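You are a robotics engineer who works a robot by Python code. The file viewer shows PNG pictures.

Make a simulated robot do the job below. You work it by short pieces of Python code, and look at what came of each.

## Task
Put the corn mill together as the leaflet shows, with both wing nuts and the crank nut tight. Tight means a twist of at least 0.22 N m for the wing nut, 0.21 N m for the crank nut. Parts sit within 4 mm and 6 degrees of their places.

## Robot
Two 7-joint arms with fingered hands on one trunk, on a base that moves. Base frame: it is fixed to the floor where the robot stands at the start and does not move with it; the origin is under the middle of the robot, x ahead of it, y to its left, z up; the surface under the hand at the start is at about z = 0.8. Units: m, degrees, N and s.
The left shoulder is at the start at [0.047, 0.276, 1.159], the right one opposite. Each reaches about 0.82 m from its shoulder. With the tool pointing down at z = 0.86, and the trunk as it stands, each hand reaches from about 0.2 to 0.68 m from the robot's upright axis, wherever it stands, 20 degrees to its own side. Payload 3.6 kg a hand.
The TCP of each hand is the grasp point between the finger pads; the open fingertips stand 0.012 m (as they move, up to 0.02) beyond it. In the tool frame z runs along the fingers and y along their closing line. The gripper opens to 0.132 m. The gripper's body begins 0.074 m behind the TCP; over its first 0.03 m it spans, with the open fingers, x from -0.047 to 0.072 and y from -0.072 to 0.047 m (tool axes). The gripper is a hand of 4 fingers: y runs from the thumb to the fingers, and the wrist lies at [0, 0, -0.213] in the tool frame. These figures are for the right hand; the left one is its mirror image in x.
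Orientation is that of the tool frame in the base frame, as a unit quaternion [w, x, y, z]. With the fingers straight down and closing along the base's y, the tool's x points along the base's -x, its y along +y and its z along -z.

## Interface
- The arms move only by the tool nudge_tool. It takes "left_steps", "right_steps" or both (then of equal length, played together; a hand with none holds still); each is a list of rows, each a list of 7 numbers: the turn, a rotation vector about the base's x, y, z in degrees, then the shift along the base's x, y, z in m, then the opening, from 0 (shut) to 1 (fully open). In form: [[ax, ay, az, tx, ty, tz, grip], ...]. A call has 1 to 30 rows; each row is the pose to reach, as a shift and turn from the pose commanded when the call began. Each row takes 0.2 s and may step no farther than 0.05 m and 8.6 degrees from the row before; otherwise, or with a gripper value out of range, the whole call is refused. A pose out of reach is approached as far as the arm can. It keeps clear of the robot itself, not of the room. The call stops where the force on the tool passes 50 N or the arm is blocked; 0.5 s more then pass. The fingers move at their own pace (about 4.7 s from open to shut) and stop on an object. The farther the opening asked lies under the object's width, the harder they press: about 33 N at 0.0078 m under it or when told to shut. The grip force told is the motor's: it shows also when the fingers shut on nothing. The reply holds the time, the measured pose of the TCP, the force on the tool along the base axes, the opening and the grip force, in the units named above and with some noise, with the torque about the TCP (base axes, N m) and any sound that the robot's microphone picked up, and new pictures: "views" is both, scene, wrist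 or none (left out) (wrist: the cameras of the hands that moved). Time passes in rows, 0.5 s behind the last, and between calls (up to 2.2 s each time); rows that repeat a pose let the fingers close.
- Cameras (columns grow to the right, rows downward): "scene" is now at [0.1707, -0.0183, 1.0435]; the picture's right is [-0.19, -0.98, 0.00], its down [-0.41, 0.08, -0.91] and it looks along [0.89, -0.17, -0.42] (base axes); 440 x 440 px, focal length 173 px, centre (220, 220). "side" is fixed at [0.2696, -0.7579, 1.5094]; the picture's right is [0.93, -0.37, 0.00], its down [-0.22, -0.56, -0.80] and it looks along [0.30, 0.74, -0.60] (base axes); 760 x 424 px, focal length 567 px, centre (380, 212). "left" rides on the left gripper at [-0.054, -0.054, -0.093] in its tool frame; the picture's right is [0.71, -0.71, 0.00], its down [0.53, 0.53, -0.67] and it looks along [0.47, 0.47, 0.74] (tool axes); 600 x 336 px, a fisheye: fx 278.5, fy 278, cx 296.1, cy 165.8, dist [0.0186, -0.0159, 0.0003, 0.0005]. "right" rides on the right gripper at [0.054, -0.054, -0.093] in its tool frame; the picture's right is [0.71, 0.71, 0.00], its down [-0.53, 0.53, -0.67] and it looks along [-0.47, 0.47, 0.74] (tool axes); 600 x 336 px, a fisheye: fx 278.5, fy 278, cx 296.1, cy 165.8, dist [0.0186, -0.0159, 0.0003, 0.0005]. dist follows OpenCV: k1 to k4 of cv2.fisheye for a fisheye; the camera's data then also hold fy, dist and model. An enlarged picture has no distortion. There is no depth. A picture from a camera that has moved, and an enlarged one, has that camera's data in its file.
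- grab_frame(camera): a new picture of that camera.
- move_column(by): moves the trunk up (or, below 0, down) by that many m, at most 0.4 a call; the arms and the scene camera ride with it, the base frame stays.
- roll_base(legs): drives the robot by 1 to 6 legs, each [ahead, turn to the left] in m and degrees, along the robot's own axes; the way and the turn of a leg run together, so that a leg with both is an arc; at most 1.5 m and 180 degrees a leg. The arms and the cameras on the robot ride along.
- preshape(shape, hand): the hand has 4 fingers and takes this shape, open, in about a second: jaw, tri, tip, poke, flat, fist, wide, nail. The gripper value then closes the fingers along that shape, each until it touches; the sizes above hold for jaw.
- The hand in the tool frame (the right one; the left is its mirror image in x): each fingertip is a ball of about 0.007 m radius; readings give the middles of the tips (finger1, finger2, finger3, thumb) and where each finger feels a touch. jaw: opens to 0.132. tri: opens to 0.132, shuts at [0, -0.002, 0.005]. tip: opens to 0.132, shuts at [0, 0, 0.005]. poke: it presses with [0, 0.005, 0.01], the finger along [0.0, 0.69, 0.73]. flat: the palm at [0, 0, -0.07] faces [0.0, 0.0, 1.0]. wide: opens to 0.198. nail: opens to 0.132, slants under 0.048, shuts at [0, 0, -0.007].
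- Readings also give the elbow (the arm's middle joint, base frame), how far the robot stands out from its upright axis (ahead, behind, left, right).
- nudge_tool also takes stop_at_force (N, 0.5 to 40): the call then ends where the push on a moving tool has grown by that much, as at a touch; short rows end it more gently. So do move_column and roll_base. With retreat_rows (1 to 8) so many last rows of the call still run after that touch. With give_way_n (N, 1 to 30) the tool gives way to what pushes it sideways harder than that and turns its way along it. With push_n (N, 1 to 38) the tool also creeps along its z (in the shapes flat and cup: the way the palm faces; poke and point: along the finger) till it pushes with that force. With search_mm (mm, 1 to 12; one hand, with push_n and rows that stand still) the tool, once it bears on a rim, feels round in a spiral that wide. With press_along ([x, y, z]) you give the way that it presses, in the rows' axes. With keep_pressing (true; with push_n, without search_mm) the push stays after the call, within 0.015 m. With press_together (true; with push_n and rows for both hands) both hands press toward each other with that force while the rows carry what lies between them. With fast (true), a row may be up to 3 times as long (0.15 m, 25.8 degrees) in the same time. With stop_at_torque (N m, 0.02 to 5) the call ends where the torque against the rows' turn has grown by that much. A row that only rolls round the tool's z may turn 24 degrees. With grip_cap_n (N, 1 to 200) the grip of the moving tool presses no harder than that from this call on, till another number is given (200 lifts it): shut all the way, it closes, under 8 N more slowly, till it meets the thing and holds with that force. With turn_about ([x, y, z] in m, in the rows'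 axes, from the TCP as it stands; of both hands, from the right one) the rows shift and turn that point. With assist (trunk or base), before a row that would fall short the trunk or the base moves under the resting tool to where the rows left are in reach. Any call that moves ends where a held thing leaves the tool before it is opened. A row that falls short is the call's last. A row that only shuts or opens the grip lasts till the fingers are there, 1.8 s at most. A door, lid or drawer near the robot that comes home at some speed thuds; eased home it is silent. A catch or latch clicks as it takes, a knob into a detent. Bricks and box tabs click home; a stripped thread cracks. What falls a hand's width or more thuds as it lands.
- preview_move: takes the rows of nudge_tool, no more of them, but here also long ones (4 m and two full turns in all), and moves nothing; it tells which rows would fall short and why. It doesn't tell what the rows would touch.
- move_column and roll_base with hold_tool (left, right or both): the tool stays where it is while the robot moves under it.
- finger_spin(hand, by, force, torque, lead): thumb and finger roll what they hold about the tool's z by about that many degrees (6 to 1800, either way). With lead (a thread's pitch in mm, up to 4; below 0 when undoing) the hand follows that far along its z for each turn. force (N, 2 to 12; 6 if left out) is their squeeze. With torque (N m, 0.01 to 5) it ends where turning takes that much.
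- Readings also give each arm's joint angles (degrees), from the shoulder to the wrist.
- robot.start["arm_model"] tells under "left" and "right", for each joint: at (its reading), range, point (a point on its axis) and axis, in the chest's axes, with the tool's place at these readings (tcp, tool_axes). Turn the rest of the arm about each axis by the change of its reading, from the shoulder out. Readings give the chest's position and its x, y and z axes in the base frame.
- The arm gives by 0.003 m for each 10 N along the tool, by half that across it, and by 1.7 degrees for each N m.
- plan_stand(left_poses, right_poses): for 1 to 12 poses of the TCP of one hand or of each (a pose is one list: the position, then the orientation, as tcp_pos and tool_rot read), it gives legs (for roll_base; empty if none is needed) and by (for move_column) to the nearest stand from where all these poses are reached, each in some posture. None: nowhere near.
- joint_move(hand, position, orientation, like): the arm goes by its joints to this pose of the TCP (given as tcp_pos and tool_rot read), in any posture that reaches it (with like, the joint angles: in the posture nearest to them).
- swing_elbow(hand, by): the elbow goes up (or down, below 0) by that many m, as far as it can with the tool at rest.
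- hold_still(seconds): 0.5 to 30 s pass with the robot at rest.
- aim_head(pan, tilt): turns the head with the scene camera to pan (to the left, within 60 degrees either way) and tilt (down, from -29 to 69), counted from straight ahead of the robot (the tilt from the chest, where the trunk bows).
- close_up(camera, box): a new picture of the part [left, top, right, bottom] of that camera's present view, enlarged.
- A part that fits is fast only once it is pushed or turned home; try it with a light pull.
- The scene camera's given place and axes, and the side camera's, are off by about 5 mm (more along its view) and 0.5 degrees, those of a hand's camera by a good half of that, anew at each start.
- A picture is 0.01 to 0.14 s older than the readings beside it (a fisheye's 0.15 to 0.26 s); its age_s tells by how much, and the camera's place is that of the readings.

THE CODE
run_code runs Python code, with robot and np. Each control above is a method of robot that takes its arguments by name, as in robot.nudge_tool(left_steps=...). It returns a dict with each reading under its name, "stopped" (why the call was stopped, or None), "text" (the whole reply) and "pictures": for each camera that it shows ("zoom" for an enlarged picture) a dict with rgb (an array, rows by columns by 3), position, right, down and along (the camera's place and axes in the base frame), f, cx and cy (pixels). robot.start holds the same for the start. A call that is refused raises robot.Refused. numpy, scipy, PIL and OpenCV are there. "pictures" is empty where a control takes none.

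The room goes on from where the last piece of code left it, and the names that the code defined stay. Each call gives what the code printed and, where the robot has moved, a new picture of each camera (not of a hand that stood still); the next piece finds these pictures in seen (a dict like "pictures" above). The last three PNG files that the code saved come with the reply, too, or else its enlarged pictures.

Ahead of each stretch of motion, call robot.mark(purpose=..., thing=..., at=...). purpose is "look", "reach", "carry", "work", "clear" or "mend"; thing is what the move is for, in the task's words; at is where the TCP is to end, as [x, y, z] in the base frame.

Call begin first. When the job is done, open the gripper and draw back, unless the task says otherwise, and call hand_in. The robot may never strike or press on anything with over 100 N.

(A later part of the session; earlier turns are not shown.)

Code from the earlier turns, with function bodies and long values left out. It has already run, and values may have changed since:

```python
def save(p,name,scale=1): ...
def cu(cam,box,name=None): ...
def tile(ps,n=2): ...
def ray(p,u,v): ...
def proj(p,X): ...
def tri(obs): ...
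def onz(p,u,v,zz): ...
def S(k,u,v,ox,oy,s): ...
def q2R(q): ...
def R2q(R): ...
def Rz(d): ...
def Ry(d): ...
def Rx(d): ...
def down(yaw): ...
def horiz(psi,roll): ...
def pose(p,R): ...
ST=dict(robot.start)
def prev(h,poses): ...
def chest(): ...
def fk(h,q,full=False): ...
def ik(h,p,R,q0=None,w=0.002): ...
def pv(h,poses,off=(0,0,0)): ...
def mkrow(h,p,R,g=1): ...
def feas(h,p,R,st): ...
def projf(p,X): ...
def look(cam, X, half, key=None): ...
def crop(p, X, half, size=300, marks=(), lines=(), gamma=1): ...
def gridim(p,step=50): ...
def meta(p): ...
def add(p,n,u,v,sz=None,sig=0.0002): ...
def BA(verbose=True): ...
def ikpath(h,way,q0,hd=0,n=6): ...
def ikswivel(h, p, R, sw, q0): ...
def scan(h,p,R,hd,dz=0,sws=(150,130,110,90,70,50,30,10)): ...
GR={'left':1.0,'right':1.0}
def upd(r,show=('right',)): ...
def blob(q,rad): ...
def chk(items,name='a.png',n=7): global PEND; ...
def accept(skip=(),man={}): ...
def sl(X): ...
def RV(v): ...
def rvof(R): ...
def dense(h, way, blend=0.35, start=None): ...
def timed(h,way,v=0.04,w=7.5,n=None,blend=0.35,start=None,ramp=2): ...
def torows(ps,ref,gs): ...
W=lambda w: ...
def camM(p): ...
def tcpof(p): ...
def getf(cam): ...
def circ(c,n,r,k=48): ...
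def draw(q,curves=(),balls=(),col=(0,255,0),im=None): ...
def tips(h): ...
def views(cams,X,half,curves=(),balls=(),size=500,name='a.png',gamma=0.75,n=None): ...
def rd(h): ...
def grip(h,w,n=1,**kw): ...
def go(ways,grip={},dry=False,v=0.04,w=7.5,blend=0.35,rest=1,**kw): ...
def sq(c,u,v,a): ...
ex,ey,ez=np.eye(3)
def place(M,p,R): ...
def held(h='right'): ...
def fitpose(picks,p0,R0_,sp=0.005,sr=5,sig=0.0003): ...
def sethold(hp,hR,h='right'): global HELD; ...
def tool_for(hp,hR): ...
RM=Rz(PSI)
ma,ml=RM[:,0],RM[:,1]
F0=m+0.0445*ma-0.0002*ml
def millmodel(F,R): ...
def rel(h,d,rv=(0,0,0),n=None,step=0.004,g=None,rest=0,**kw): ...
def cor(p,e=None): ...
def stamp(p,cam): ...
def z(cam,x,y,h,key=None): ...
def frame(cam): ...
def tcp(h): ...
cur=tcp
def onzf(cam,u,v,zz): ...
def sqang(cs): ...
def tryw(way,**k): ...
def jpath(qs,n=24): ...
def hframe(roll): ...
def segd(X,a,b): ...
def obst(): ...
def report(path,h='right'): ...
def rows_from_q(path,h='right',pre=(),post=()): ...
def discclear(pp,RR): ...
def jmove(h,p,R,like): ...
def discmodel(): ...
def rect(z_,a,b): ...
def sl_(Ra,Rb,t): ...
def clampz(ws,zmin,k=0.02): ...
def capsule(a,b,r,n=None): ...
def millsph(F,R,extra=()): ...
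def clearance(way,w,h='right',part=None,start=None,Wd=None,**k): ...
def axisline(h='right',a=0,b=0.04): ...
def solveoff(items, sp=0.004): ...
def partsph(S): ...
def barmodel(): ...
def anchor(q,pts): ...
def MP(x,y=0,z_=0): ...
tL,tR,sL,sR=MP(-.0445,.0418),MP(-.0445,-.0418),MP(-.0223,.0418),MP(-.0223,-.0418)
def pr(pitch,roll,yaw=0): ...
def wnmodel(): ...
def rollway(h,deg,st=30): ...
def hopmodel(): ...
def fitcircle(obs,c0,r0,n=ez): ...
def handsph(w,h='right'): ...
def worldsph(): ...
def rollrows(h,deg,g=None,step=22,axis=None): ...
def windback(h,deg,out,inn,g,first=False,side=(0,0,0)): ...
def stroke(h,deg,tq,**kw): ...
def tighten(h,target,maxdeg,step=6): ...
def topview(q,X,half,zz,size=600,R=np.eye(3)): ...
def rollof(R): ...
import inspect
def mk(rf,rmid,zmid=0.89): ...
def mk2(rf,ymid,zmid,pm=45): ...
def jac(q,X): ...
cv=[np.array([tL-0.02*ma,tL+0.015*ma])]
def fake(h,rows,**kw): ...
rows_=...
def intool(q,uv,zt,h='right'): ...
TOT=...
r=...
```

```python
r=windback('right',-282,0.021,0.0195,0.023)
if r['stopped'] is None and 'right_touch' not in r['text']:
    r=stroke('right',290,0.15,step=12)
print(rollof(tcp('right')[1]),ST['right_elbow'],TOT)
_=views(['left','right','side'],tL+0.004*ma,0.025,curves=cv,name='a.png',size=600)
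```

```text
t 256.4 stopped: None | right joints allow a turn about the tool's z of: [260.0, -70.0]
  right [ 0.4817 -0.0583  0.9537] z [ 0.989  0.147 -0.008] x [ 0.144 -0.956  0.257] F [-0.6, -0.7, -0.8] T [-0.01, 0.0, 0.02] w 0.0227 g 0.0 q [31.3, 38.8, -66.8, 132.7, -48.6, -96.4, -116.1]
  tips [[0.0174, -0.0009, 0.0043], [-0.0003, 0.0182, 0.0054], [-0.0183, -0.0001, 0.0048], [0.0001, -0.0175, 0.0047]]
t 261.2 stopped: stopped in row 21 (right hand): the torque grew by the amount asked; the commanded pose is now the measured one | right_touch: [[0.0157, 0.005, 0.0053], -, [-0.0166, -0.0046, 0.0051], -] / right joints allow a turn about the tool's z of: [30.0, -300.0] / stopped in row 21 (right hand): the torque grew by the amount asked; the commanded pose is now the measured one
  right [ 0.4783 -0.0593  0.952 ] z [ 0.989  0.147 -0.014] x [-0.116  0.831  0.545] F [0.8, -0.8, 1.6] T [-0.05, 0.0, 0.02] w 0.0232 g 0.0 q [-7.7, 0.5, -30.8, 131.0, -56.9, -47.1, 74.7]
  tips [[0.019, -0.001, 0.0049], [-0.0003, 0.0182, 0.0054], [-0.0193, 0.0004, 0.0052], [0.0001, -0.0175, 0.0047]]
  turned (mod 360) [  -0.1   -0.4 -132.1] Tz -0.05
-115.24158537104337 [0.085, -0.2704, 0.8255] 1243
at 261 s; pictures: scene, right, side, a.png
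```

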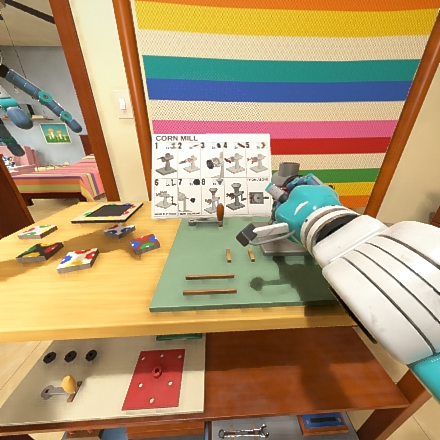

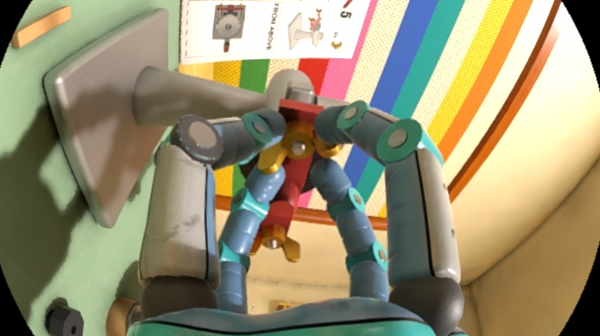

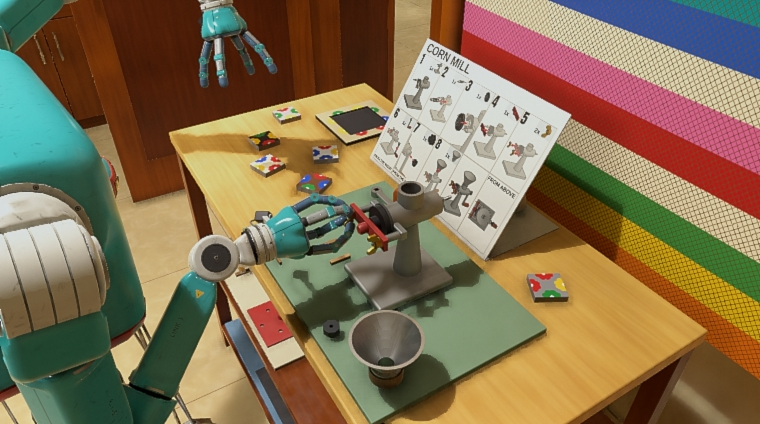

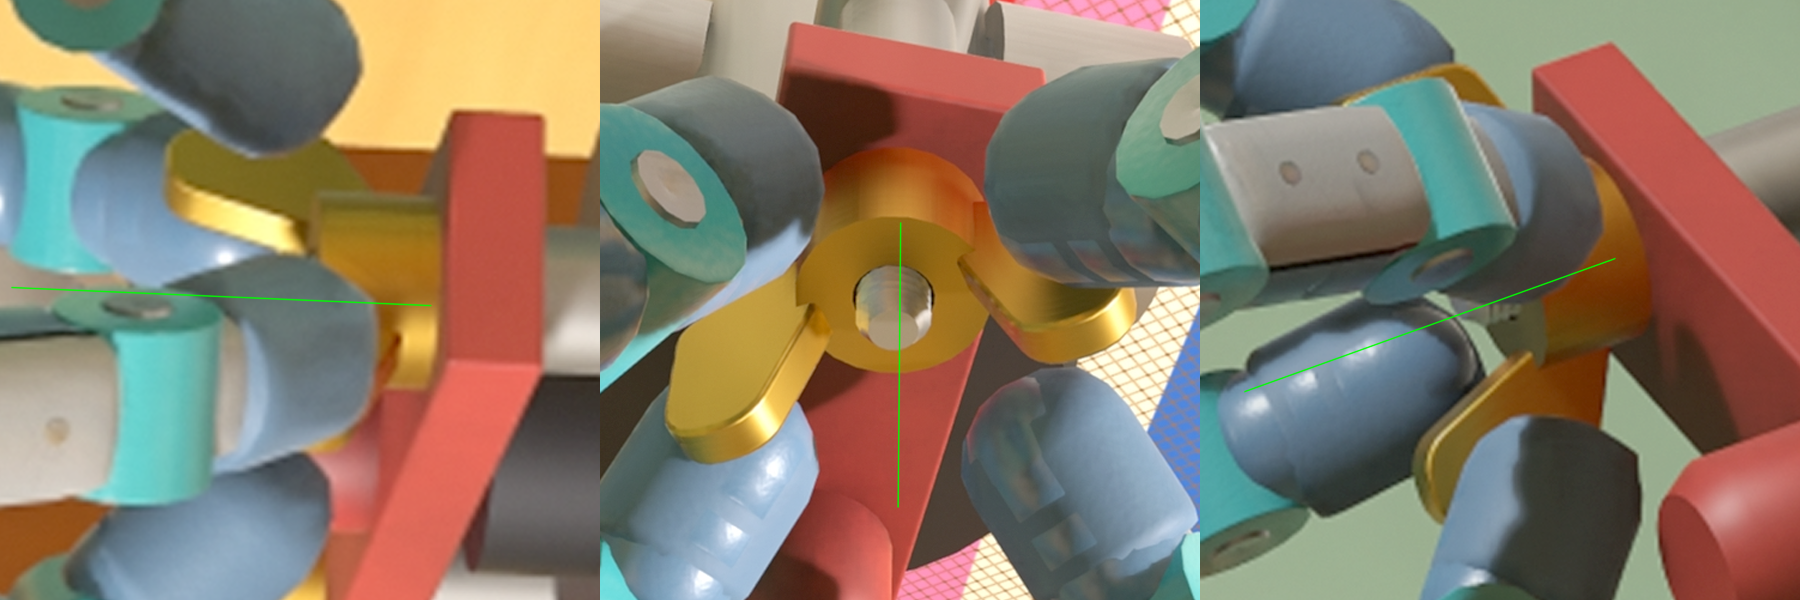

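```python
r=tighten('right',0.32,44)
print(rollof(tcp('right')[1]),ST['right_elbow'],ST['right_ft_torque'],ST.get('right_mean force'))
print([l for l in ST['text'].split('\n') if 'sound' in l or 'hear' in l or 'crack' in l])
_=views(['left','right','side'],tL+0.004*ma,0.025,curves=cv,name='a.png',size=600)
```

```text
t 262.0 stopped: None | right_touch: [[0.0176, 0.0032, 0.0063], -, [-0.0186, -0.0041, 0.0041], -] / right joints allow a turn about the tool's z of: [20.0, -310.0]
   deg 6 T 0.208 F [1.2, -0.4, 1.2]
t 262.9 stopped: None | right_touch: [[0.0167, 0.0039, 0.0058], -, [-0.0178, -0.0035, 0.0054], -] / right joints allow a turn about the tool's z of: [20.0, -310.0]
   deg 12 T 0.297 F [1.1, -1.3, 0.6]
t 263.6 stopped: None | right_touch: [[0.0172, 0.0037, 0.0055], -, [-0.0167, -0.0044, 0.0061], -] / right joints allow a turn about the tool's z of: [20.0, -320.0]
   deg 14.9 T 0.255 F [2.1, -2.5, 2.9]
t 264.2 stopped: None | right_touch: [[0.0173, 0.0041, 0.0046], -, [-0.0185, -0.0037, 0.005], -] / right joints allow a turn about the tool's z of: [10.0, -320.0]
   deg 17.8 T 0.248 F [1.1, -0.5, -1.3]
t 264.8 stopped: None | right_touch: [[0.0166, 0.0046, 0.0051], -, [-0.0174, -0.0038, 0.006], -] / right joints allow a turn about the tool's z of: [10.0, -320.0]
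   deg 20.7 T 0.329 F [1.4, -1.7, 1.0]
-95.11324269246582 [0.0686, -0.2507, 0.83] [-0.32, -0.09, -0.04] [-0.31, -0.25, -0.8]
[]
at 265 s; pictures: scene, right, side, a.png
```

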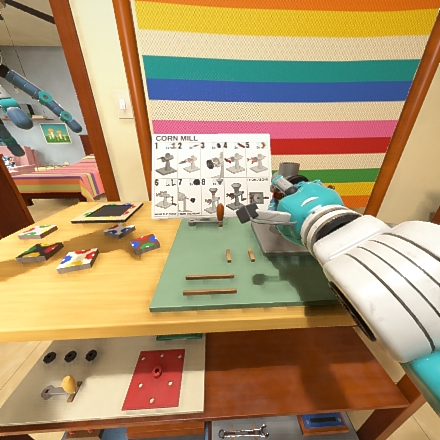

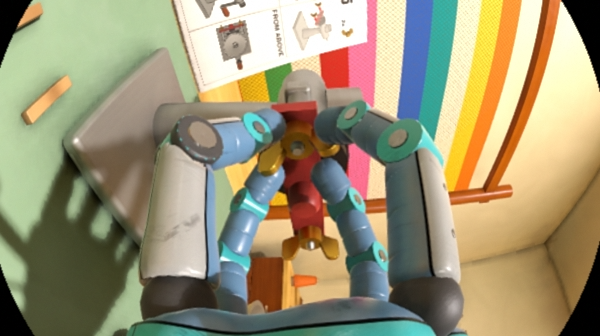

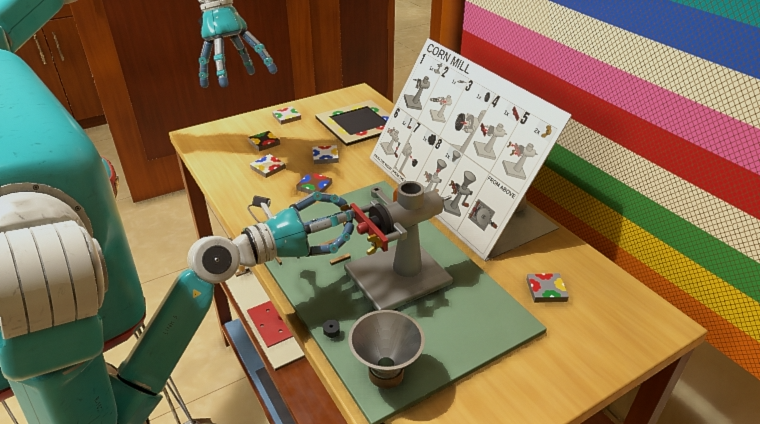

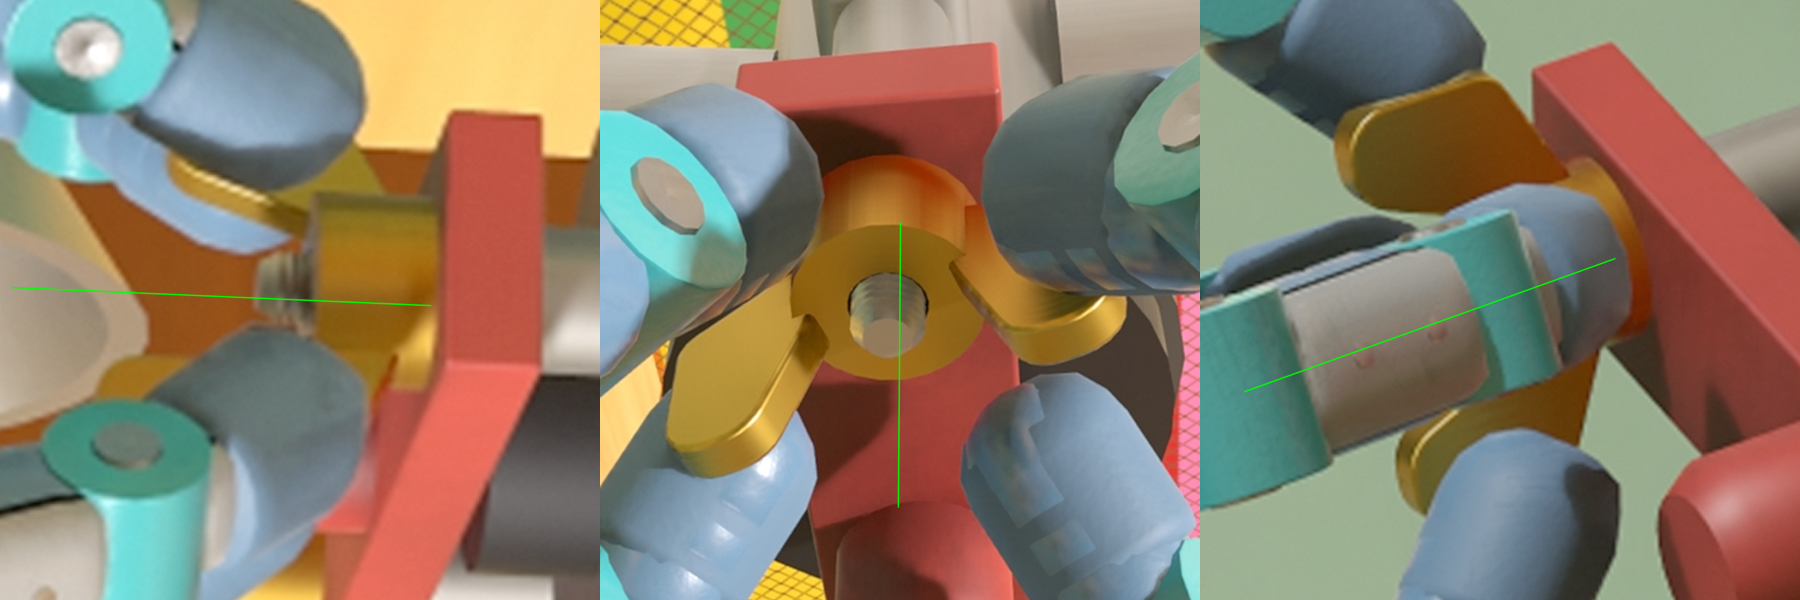

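```python
mm=millmodel(F0,RM)
print([(np.round((np.array(c)-F0)@RM,3).min(0),np.round((np.array(c)-F0)@RM,3).max(0)) for c in mm])
_=views(['left','side'],MP(0.04,0,-0.05),0.125,curves=mm,name='a.png',size=900)
_=views(['left','side'],MP(0.06,0,0.005),0.075,name='b.png',size=900)
```

```text
[(array([-0.  , -0.03, -0.03]), array([-0.  ,  0.03,  0.03])), (array([-0.   , -0.017, -0.017]), array([-0.   ,  0.017,  0.017])), (array([-0.045,  0.04 , -0.002]), array([-0.044,  0.044,  0.002])), (array([-0.043,  0.039, -0.003]), array([-0.043,  0.045,  0.003])), (array([-0.022,  0.036, -0.006]), array([-0.022,  0.048,  0.006])), (array([-0.045, -0.044, -0.002]), array([-0.044, -0.04 ,  0.002])), (array([-0.043, -0.045, -0.003]), array([-0.043, -0.039,  0.003])), (array([-0.022, -0.048, -0.006]), array([-0.022, -0.036,  0.006])), (array([ 0.035, -0.016,  0.046]), array([0.067, 0.016, 0.046]))]
at 265 s; pictures: a.png, b.png
```

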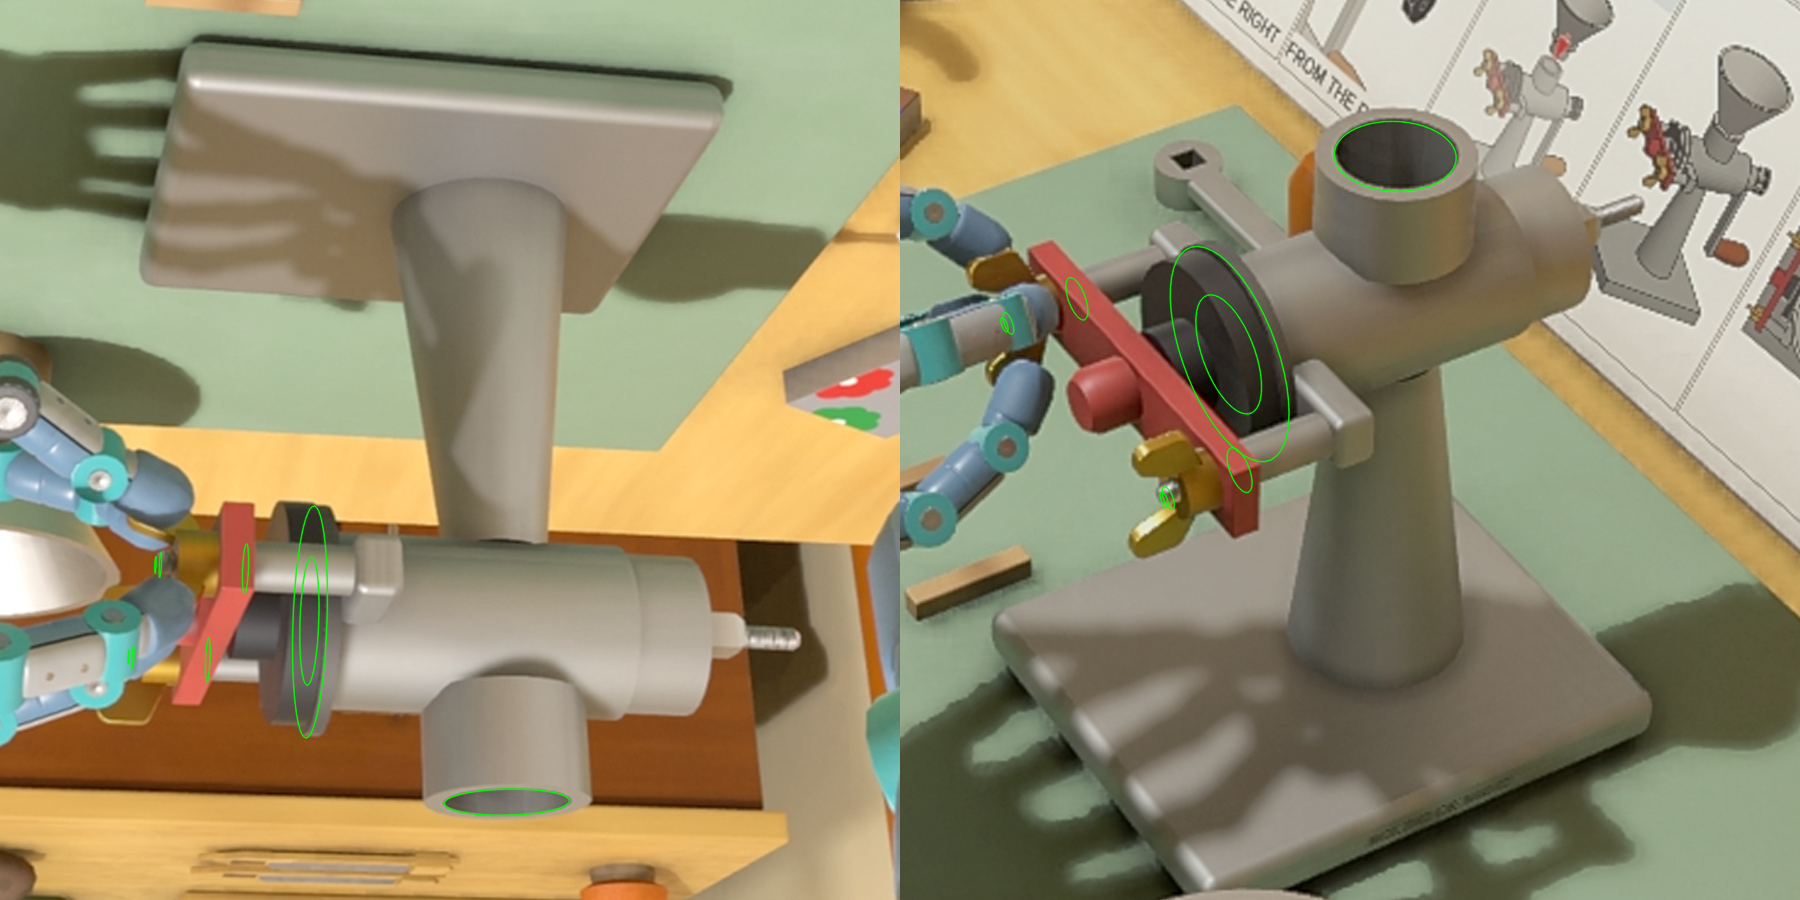

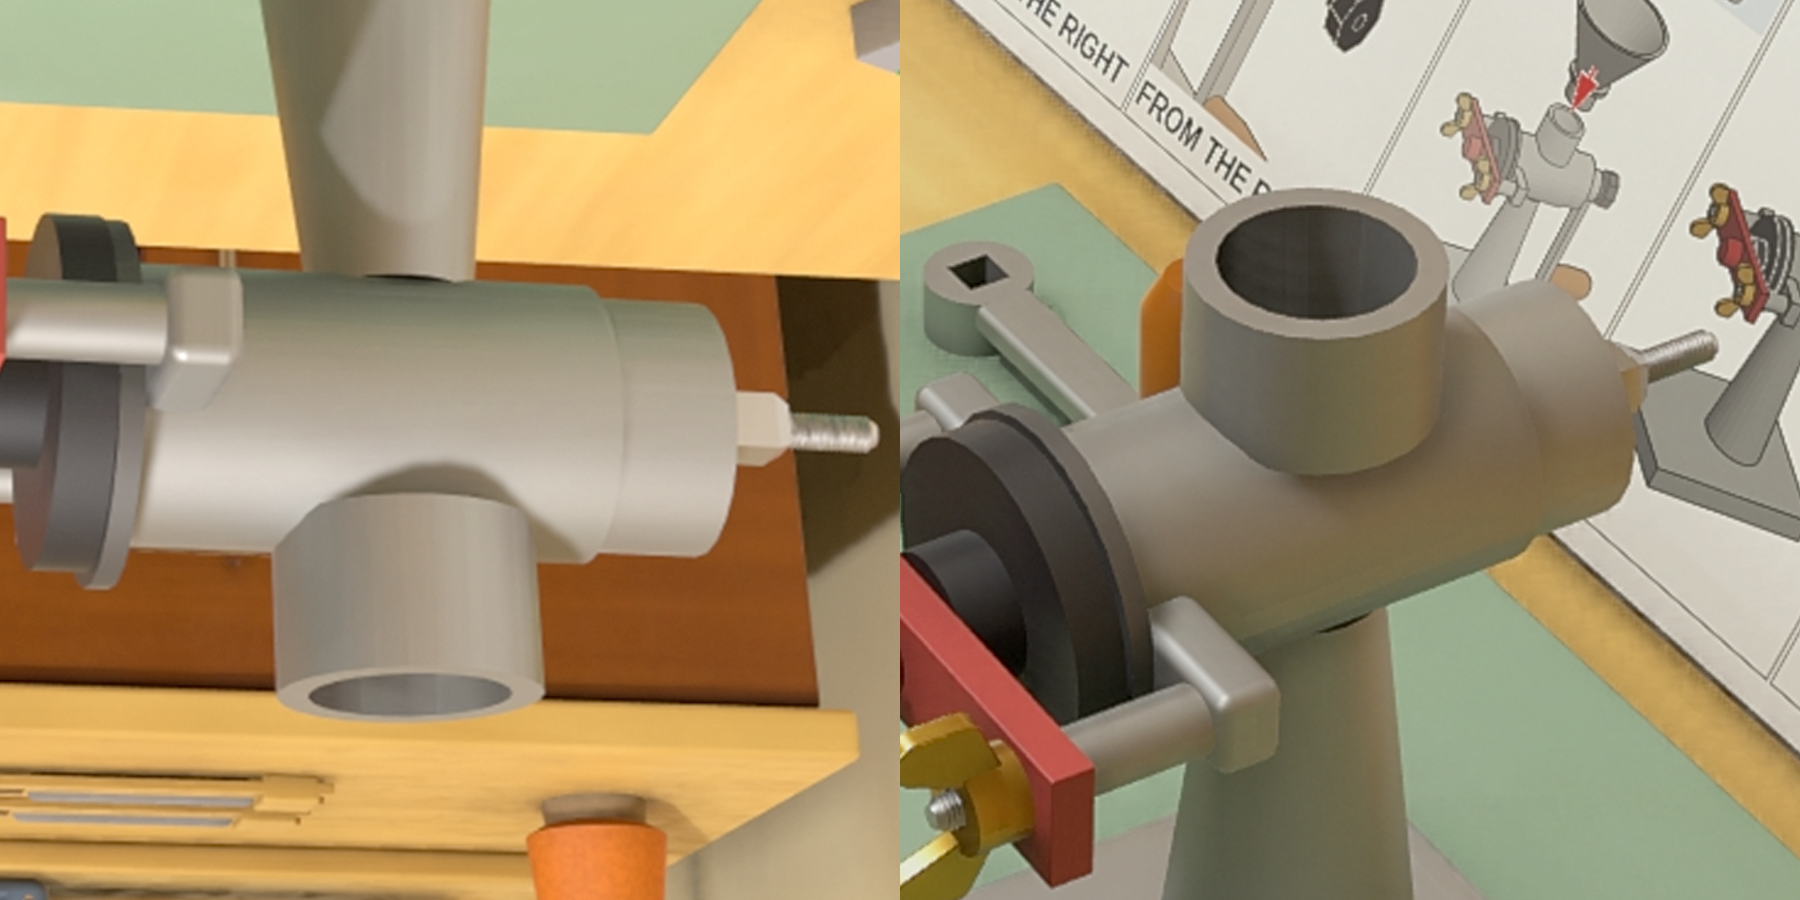

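```python
_=views(['side'],MP(0.02,-0.06,-0.135),0.035,name='a.png',size=900)
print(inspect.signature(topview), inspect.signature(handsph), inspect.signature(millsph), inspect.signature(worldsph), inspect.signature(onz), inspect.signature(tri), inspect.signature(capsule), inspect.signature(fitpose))
hs=handsph(0.08,'right'); hs=np.array([np.r_[a[0],a[1]] if len(a)==2 else a for a in hs]) if not isinstance(hs,np.ndarray) else hs
print(hs.shape); print(np.round(hs[(np.abs(hs[:,1])<1e-4)&(hs[:,0]>=0)],4))
print(np.round(hs[(hs[:,0]>0.005)&(hs[:,1]<-0.005)],4))
from scipy.spatial.transform import Rotation as Rot
def q_(R):
    x=Rot.from_matrix(R).as_quat(); return [float(x[3]),*map(float,x[:3])]
for poses in ([[0.627,0.158,0.826,*q_(down(0))]],[[0.627,0.158,0.826,*q_(down(0))],[0.4855,-0.103,0.953,*q_(pr(0,0))]]):
    print(robot.plan_stand(right_poses=poses)['text'][:400])
```

```text
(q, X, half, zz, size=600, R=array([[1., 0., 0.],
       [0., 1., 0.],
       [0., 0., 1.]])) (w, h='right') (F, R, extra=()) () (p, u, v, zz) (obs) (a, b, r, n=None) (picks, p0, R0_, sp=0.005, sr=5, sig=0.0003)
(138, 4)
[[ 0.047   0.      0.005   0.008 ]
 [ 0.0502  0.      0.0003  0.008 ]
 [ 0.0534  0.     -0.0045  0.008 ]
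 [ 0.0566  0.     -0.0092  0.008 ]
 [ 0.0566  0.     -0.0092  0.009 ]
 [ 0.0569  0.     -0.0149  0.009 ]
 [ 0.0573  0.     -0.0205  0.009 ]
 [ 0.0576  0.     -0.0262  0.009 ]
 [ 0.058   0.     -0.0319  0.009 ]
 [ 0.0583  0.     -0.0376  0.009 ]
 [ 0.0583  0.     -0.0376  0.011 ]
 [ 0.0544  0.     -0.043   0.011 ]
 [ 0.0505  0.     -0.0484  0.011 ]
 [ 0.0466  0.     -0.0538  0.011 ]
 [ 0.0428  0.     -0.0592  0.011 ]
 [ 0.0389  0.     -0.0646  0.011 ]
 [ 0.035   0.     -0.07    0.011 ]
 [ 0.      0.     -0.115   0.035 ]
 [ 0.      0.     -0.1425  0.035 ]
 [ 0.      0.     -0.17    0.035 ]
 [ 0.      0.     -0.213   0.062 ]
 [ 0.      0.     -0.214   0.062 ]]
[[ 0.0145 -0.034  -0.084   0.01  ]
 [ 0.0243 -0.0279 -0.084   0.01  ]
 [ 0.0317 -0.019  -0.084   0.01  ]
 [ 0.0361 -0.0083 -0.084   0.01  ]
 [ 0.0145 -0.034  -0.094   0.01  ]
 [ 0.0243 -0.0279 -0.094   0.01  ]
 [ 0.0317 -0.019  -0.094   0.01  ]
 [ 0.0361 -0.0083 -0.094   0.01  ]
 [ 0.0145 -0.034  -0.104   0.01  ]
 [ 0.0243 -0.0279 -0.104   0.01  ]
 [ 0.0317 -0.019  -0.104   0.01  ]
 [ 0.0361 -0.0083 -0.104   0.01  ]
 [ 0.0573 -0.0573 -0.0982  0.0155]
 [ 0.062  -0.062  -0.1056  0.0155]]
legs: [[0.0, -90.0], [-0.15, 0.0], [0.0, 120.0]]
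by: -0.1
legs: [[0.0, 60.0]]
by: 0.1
at 265 s; pictures: scene, side, a.png
```

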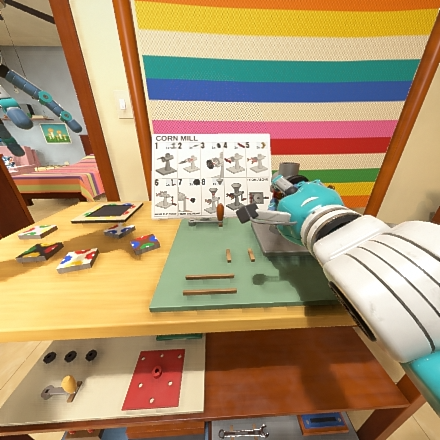

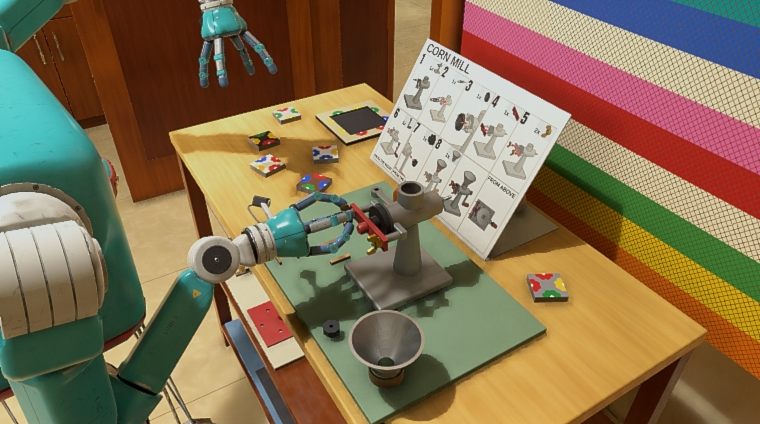

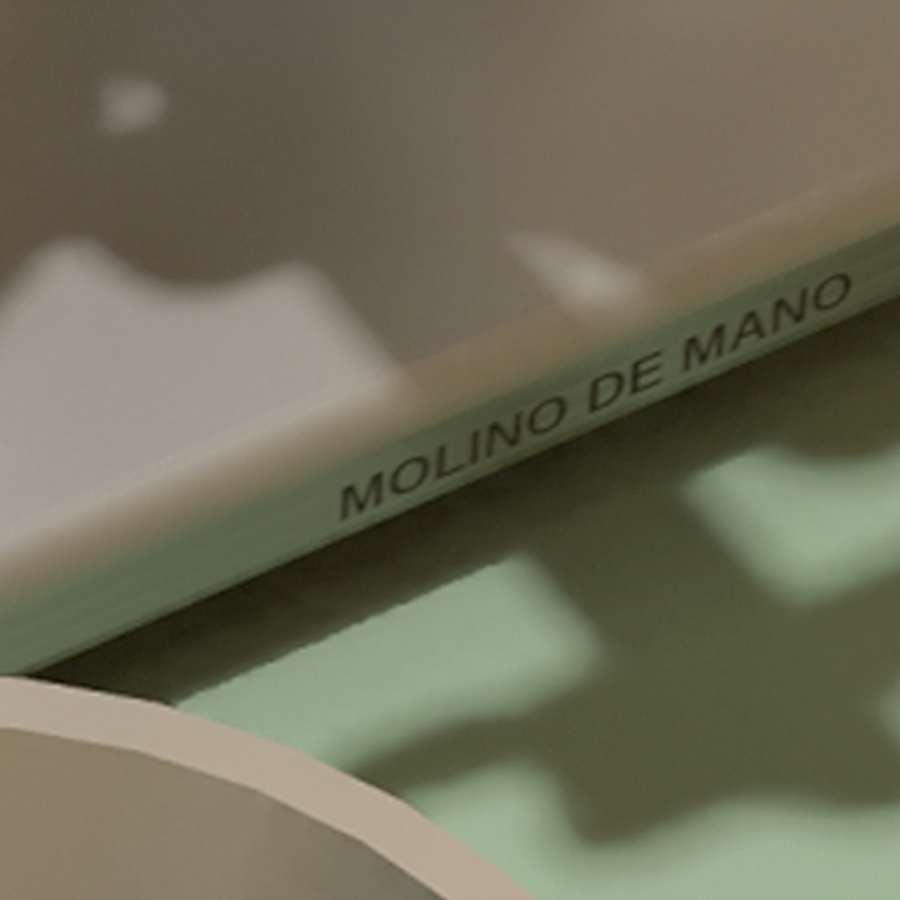

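```python
SK=MP(0.051,0,0); 
cvs=[circ(np.r_[SK[:2],0.8135],ez,0.12,) ]
pl=np.array([MP(x,y,0) for x,y in ((-0.049,-0.06),(0.091,-0.06),(0.091,0.06),(-0.049,0.06),(-0.049,-0.06))]);pl[:,2]=0.826
_=views(['left','side'],MP(0.04,0,-0.12),0.25,curves=cvs+[pl],name='a.png',size=900)
```

```text
at 265 s; pictures: a.png
```

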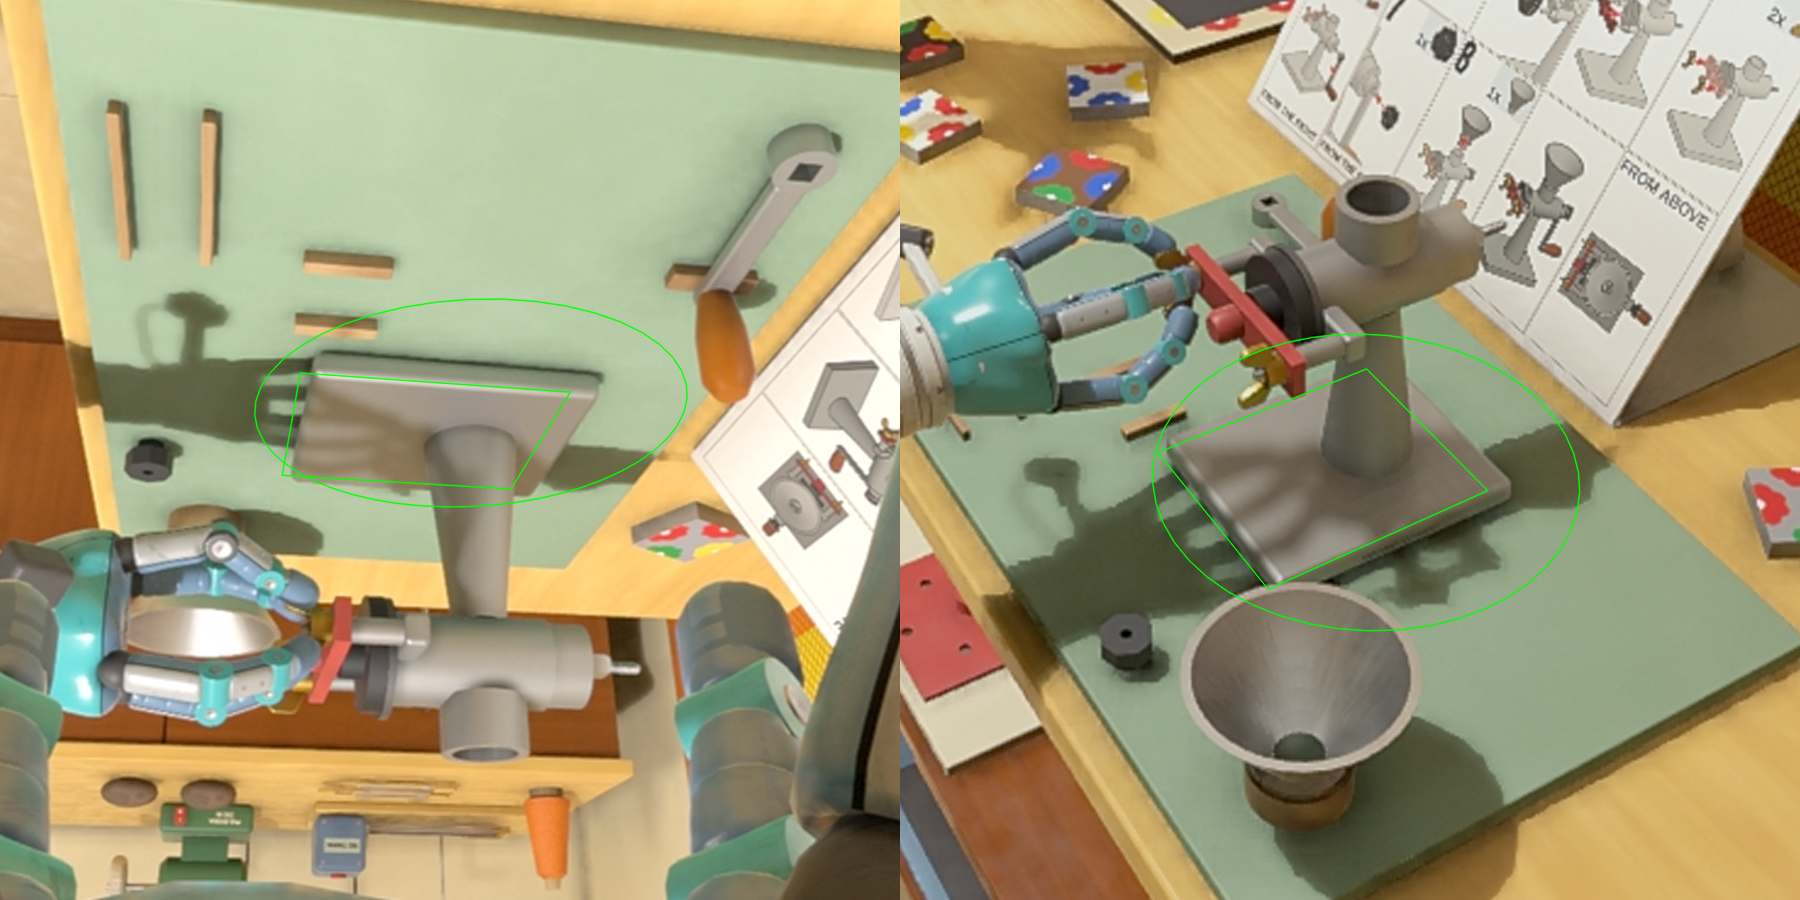

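```python
pc,Rc=cur('right')
print(pc,rollof(Rc))
GX=0.058
GM=MP(GX,0,0); print(GM)
def way_m(rf,yw):
    return [(pc-0.003*ma,RV(-12*Rc[:,2])@Rc),(pc-0.028*ma,RV(-12*Rc[:,2])@Rc),
            (np.array([0.455,-0.065,1.0]),pr(20,253+(rf-253)*0.4,yw)),
            (np.array([0.53,-0.08,1.05]),pr(62,253+(rf-253)*0.8+yw*0.6,yw*0.8)),
            (np.r_[GM[:2],1.025],pr(90,rf))]
for rf in (270,180):
    for yw in (0,45):
        w_=way_m(rf,yw)
        print(rf,yw,go({'right':w_},dry=True))
for rf in (270,180,90,0):
    print(rf);scan('right',np.r_[GM[:2],0.955],pr(90,rf),0,sws=(130,110,90,70))
```

```text
[ 0.4784 -0.0597  0.9528] -95.11324269246582
[ 0.5944 -0.0858  0.953 ]
16 rows: right hand would fall short: row 6, 7, 8, 9, 10, 11, 12, 13, 14, 15, 16 (row 6: the arm would meet the robot's body; short by 0.015 m and 7.0 degrees; another posture of the arm reaches the last pose; with assist the robot looks for a place from which the rows are in reach)
270 0 False
21 rows: right hand would fall short: row 6, 7, 8, 9, 10, 11, 12, 13, 14, 15, 16, 17, 18, 19, 20, 21 (row 6: joint 4 at its end (1 is at the shoulder); short by 0.007 m and 8.0 degrees; another posture of the arm reaches the last pose; with assist the robot looks for a place from which the rows are in reach)
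270 45 False
20 rows: right hand would fall short: row 7, 8, 9, 10, 11, 12, 13, 14, 15, 16, 17, 18, 19, 20 (row 7: the arm would meet the robot's body; short by 0.008 m and 5.0 degrees; another posture of the arm reaches the last pose; with assist the robot looks for a place from which the rows are in reach)
180 0 False
21 rows: right hand would fall short: row 7, 8, 9, 10, 11, 12, 13, 14, 15, 16, 17, 18, 19, 20, 21 (row 7: joint 4 at its end (1 is at the shoulder); short by 0.006 m and 7.0 degrees; another posture of the arm reaches the last pose; with assist the robot looks for a place from which the rows are in reach)
180 45 False
270
   130 [ 110.   51. -118.   81.  122.  -65.  105.] OK [ 0.42 -0.29  1.28]
   110 [ 96.  54. -94.  81. 106. -77. 111.] OK [ 0.44 -0.32  1.22]
   90 [ 81.  52. -70.  81.  91. -91. 113.] OK [ 0.44 -0.33  1.16]
   70 [  70.   46.  -47.   81.   77. -104.  111.] OK [ 0.44 -0.32  1.1 ]
180
   130 [ 110.   51. -118.   81.  122.  -65.   15.] OK [ 0.42 -0.29  1.28]
   110 [ 96.  54. -94.  81. 106. -77.  21.] OK [ 0.44 -0.32  1.22]
   90 [ 81.  52. -70.  81.  91. -91.  23.] OK [ 0.44 -0.33  1.16]
   70 [  70.   46.  -47.   81.   77. -104.   21.] OK [ 0.44 -0.32  1.1 ]
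90
   130 [ 110.   51. -118.   81.  122.  -65.  -75.] OK [ 0.42 -0.29  1.28]
   110 [ 96.  54. -94.  82. 106. -77. -69.] OK [ 0.44 -0.32  1.22]
   90 [ 81.  52. -70.  81.  91. -91. -67.] OK [ 0.44 -0.33  1.16]
   70 [  70.   46.  -47.   81.   77. -104.  -69.] OK [ 0.44 -0.32  1.1 ]
0
   130 [ 110.   51. -118.   81.  122.  -65. -165.] OK [ 0.42 -0.29  1.28]
   110 [  96.   54.  -94.   82.  106.  -77. -159.] OK [ 0.44 -0.32  1.22]
   90 [  81.   52.  -70.   81.   91.  -91. -157.] OK [ 0.44 -0.33  1.16]
   70 [  70.   46.  -47.   81.   77. -104. -159.] OK [ 0.44 -0.32  1.1 ]
at 265 s; pictures: scene, side
```

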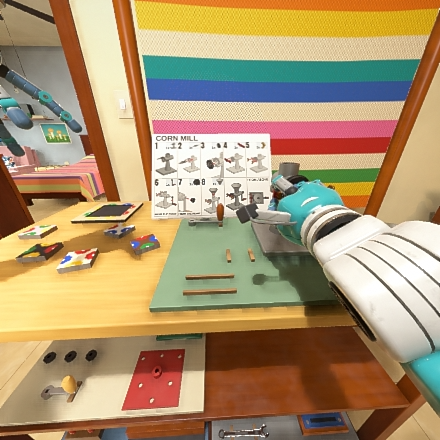

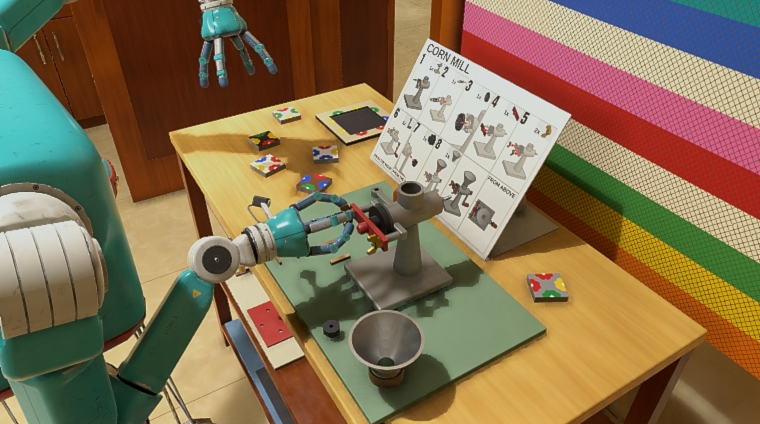

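```python
robot.mark(purpose='clear',thing='wing nut',at=(pc-0.024*ma).tolist())
zt=Rc[:,2]; g=GR['right']
rows=[[*(-7*zt),0,0,0,g],[*(-14*zt),0,0,0,g]]+[[*(-14*zt),*(-d*ma),g] for d in (0.007,0.017,0.024)]
r=rows_('right',rows)
robot.mark(purpose='reach',thing='corn mill body',at=[float(GM[0]),float(GM[1]),0.955])
r=robot.swing_elbow(hand='right',by=0.11); upd(r)
print(ST['right_elbow'])
_=views(['left','right','side'],tL+0.004*ma,0.06,name='a.png',size=600)
```

```text
t 266.3 stopped: None | right joints allow a turn about the tool's z of: [20.0, -300.0]
  right [ 0.4552 -0.064   0.9533] z [ 0.989  0.146 -0.015] x [-0.103  0.76   0.641] F [0.3, 0.0, 0.2] T [0.04, 0.0, 0.03] w 0.0241 g 0.2 q [-13.3, -1.2, -33.2, 133.8, -60.1, -44.8, 81.0]
  tips [[0.0181, 0.0006, 0.0041], [-0.0003, 0.0182, 0.0054], [-0.0175, -0.0003, 0.0055], [0.0006, -0.019, 0.0049]]
t 268.1 stopped: None | 
  right [ 0.4565 -0.065   0.9511] z [ 0.989  0.146 -0.012] x [-0.104  0.76   0.641] F [0.0, 0.9, 0.0] T [0.03, 0.01, 0.01] w 0.0242 g 0.1 q [35.9, 39.9, -75.5, 135.7, -49.6, -104.8, 121.5]
[0.346, -0.3686, 0.9353]
at 268 s; pictures: scene, right, side, a.png
```

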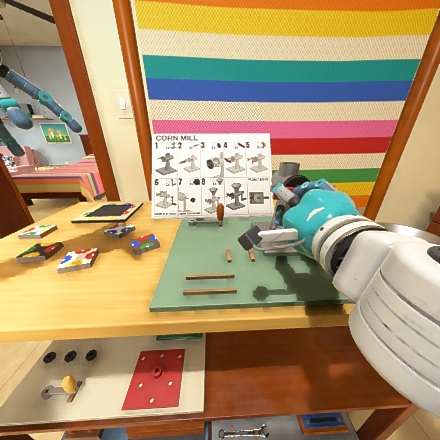

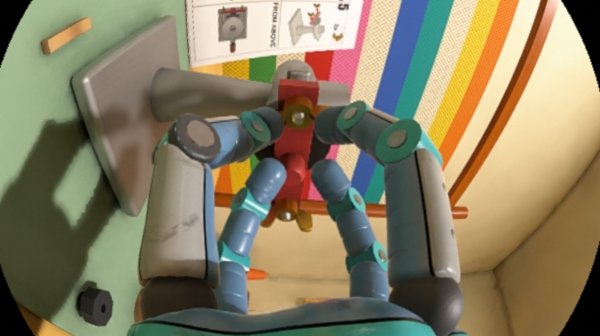

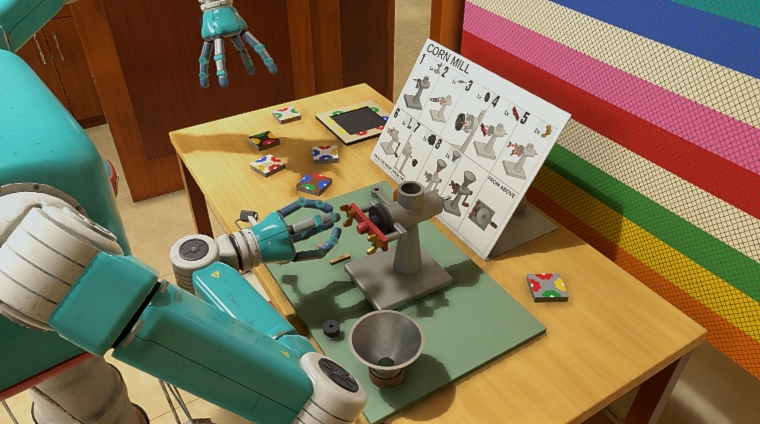

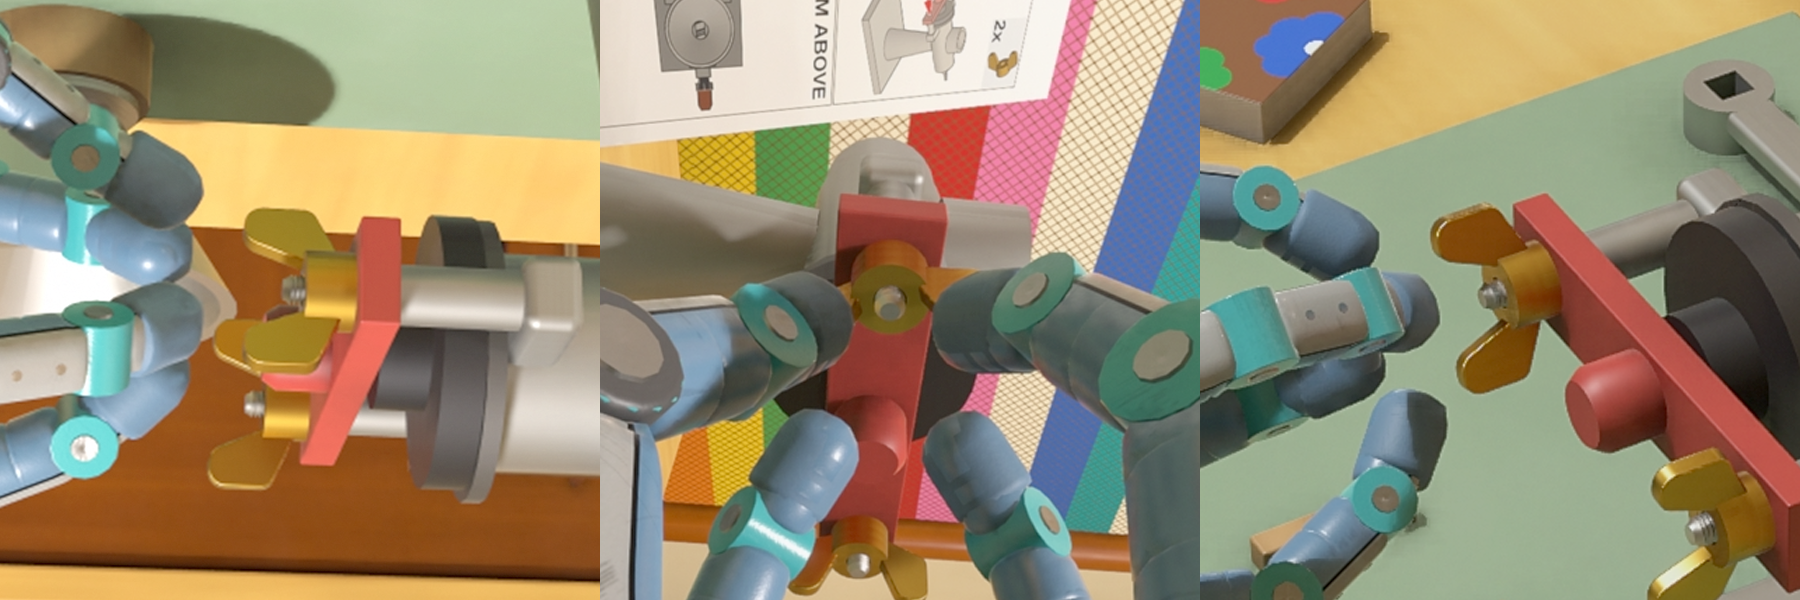

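```python
def sd_cyl(P,c,ax,r,h0,h1):
    d=P-np.array(c); t=d[:,ax]; rr=np.sqrt(np.maximum((d**2).sum(1)-t**2,0))
    a=rr-r; b=np.maximum(h0-t,t-h1)
    return np.minimum(np.maximum(a,b),0)+np.hypot(np.maximum(a,0),np.maximum(b,0))
def sd_box(P,lo,hi):
    q=np.maximum(np.array(lo)-P,P-np.array(hi))
    return np.minimum(q.max(1),0)+np.linalg.norm(np.maximum(q,0),axis=1)
MPOSE=[F0.copy(),RM.copy()]
MOPT={'crank':None,'nut':False}
def millsdf(Pw,pose=None):
    F,R=pose or MPOSE
    P=(Pw-F)@R
    L=[sd_cyl(P,(0,0,0),0,0.0232,0,0.088),sd_cyl(P,(0,0,0),0,0.0215,0.088,0.106),sd_cyl(P,(0,0,0),0,0.0065,0.106,0.118),sd_cyl(P,(0,0,0),0,0.003,0.118,0.134),
       sd_cyl(P,(0,0,0),0,0.030,-0.009,0.004),sd_cyl(P,(0.051,0,0),2,0.0212,0,0.046),sd_cyl(P,(0.051,0,0),2,0.024,-0.13,-0.02),
       sd_box(P,(0.004,-0.05,-0.008),(0.015,0.05,0.008)),sd_box(P,(-0.0295,-0.051,-0.0105),(-0.022,0.051,0.0105)),
       sd_box(P,(-0.044,-0.066,-0.14),(0.101,0.066,-0.127)),sd_cyl(P,(0,0,0),0,0.009,-0.044,0)]
    for s in (1,-1):
        L+=[sd_cyl(P,(0,s*0.0418,0),0,0.006,-0.022,0.005),sd_cyl(P,(0,s*0.0418,0),0,0.02,-0.052,-0.03)]
    if MOPT['crank'] is not None:
        Q=P@Rx(MOPT['crank'])
        L+=[sd_cyl(Q,(0,0,0),0,0.011,0.106,0.12),sd_box(Q,(0.113,-0.007,-0.092),(0.12,0.007,0)),sd_cyl(Q,(0,0,-0.085),0,0.01,0.12,0.168)]
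    if MOPT['nut']: L+=[sd_cyl(P,(0,0,0),0,0.015,0.12,0.143)]
    return np.min(L,0)
def HS(w,h='right'):
    a=handsph(w,h); return np.array(a)
def mclear(p,R,w,h='right',pose=None):
    S=HS(w,h); return (millsdf(p+S[:,:3]@R.T,pose)-S[:,3]).min()
def interp(start,way,n=8):
    out=[];pp,RR=start
    for p,R in way:
        for t in np.linspace(0,1,n+1)[1:]: out.append((pp+(p-pp)*t,sl_(RR,R,t)))
        pp,RR=p,R
    return out
import io,contextlib
def quiet(f,*a,**k):
    b=io.StringIO()
    with contextlib.redirect_stdout(b): r=f(*a,**k)
    return r,b.getvalue()
pc,Rc=cur('right'); r0=rollof(Rc)%360; print(pc,r0)
for zz in (0.955,0.96,0.97):
    print(zz,[ (w,round(1000*mclear(np.r_[GM[:2],zz],pr(90,270),w),1)) for w in (0.06,0.066,0.07,0.074,0.08,0.086)])
C={}
C['a']=[(np.array([0.458,-0.05,1.01]),pr(0,r0)),(np.array([0.52,-0.06,1.035]),pr(22,r0+4)),(np.array([0.58,-0.08,1.04]),pr(60,r0+12)),(np.r_[GM[:2],1.02],pr(90,270))]
C['b']=[(np.array([0.456,-0.04,1.0]),pr(8,r0,8)),(np.array([0.51,-0.05,1.025]),pr(30,r0+8,12)),(np.array([0.575,-0.08,1.035]),pr(65,r0+20,8)),(np.r_[GM[:2],1.02],pr(90,270))]
C['c']=[(np.array([0.458,-0.055,1.02]),pr(-5,r0)),(np.array([0.54,-0.06,1.05]),pr(15,r0+4)),(np.array([0.59,-0.08,1.045]),pr(55,r0+12)),(np.r_[GM[:2],1.02],pr(90,270))]
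for k,w_ in C.items():
    ok,t=quiet(go,{'right':w_},dry=True)
    I=interp((pc,Rc),w_,5)
    print(k,ok,t[:230]); print([int(1000*mclear(p,R,0.024+0.056*min(1,max(0,(i-5)/12)))) for i,(p,R) in enumerate(I)])
```

```text
[ 0.4565 -0.065   0.9511] 251.61456205295778
0.955 [(0.06, np.float64(-11.5)), (0.066, np.float64(-9.9)), (0.07, np.float64(-8.9)), (0.074, np.float64(-8.4)), (0.08, np.float64(-9.5)), (0.086, np.float64(-10.0))]
0.96 [(0.06, np.float64(-11.6)), (0.066, np.float64(-10.1)), (0.07, np.float64(-9.0)), (0.074, np.float64(-8.0)), (0.08, np.float64(-7.7)), (0.086, np.float64(-9.1))]
0.97 [(0.06, np.float64(-8.3)), (0.066, np.float64(-7.0)), (0.07, np.float64(-6.0)), (0.074, np.float64(-5.1)), (0.08, np.float64(-3.7)), (0.086, np.float64(-3.9))]
a True 16 rows: every row is in reach

[9, 8, 7, 11, 20, 18, 20, 25, 27, 24, 22, 23, 20, 17, 17, 17, 17, 18, 18, 17]
b False 16 rows: right hand would fall short: row 8, 9, 10, 11, 12, 13, 14, 15, 16 (row 8: the arm would meet the robot's body; short by 0.008 m and 4.0 degrees; another posture of the arm reaches the last pose; with assist the robot look
[8, 8, 7, 7, 13, 10, 9, 13, 19, 23, 17, 16, 18, 18, 17, 17, 18, 19, 18, 17]
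c True 17 rows: every row is in reach

[9, 8, 9, 18, 27, 26, 29, 30, 28, 30, 24, 20, 17, 16, 16, 14, 15, 16, 17, 17]
at 268 s; pictures: scene, side
```

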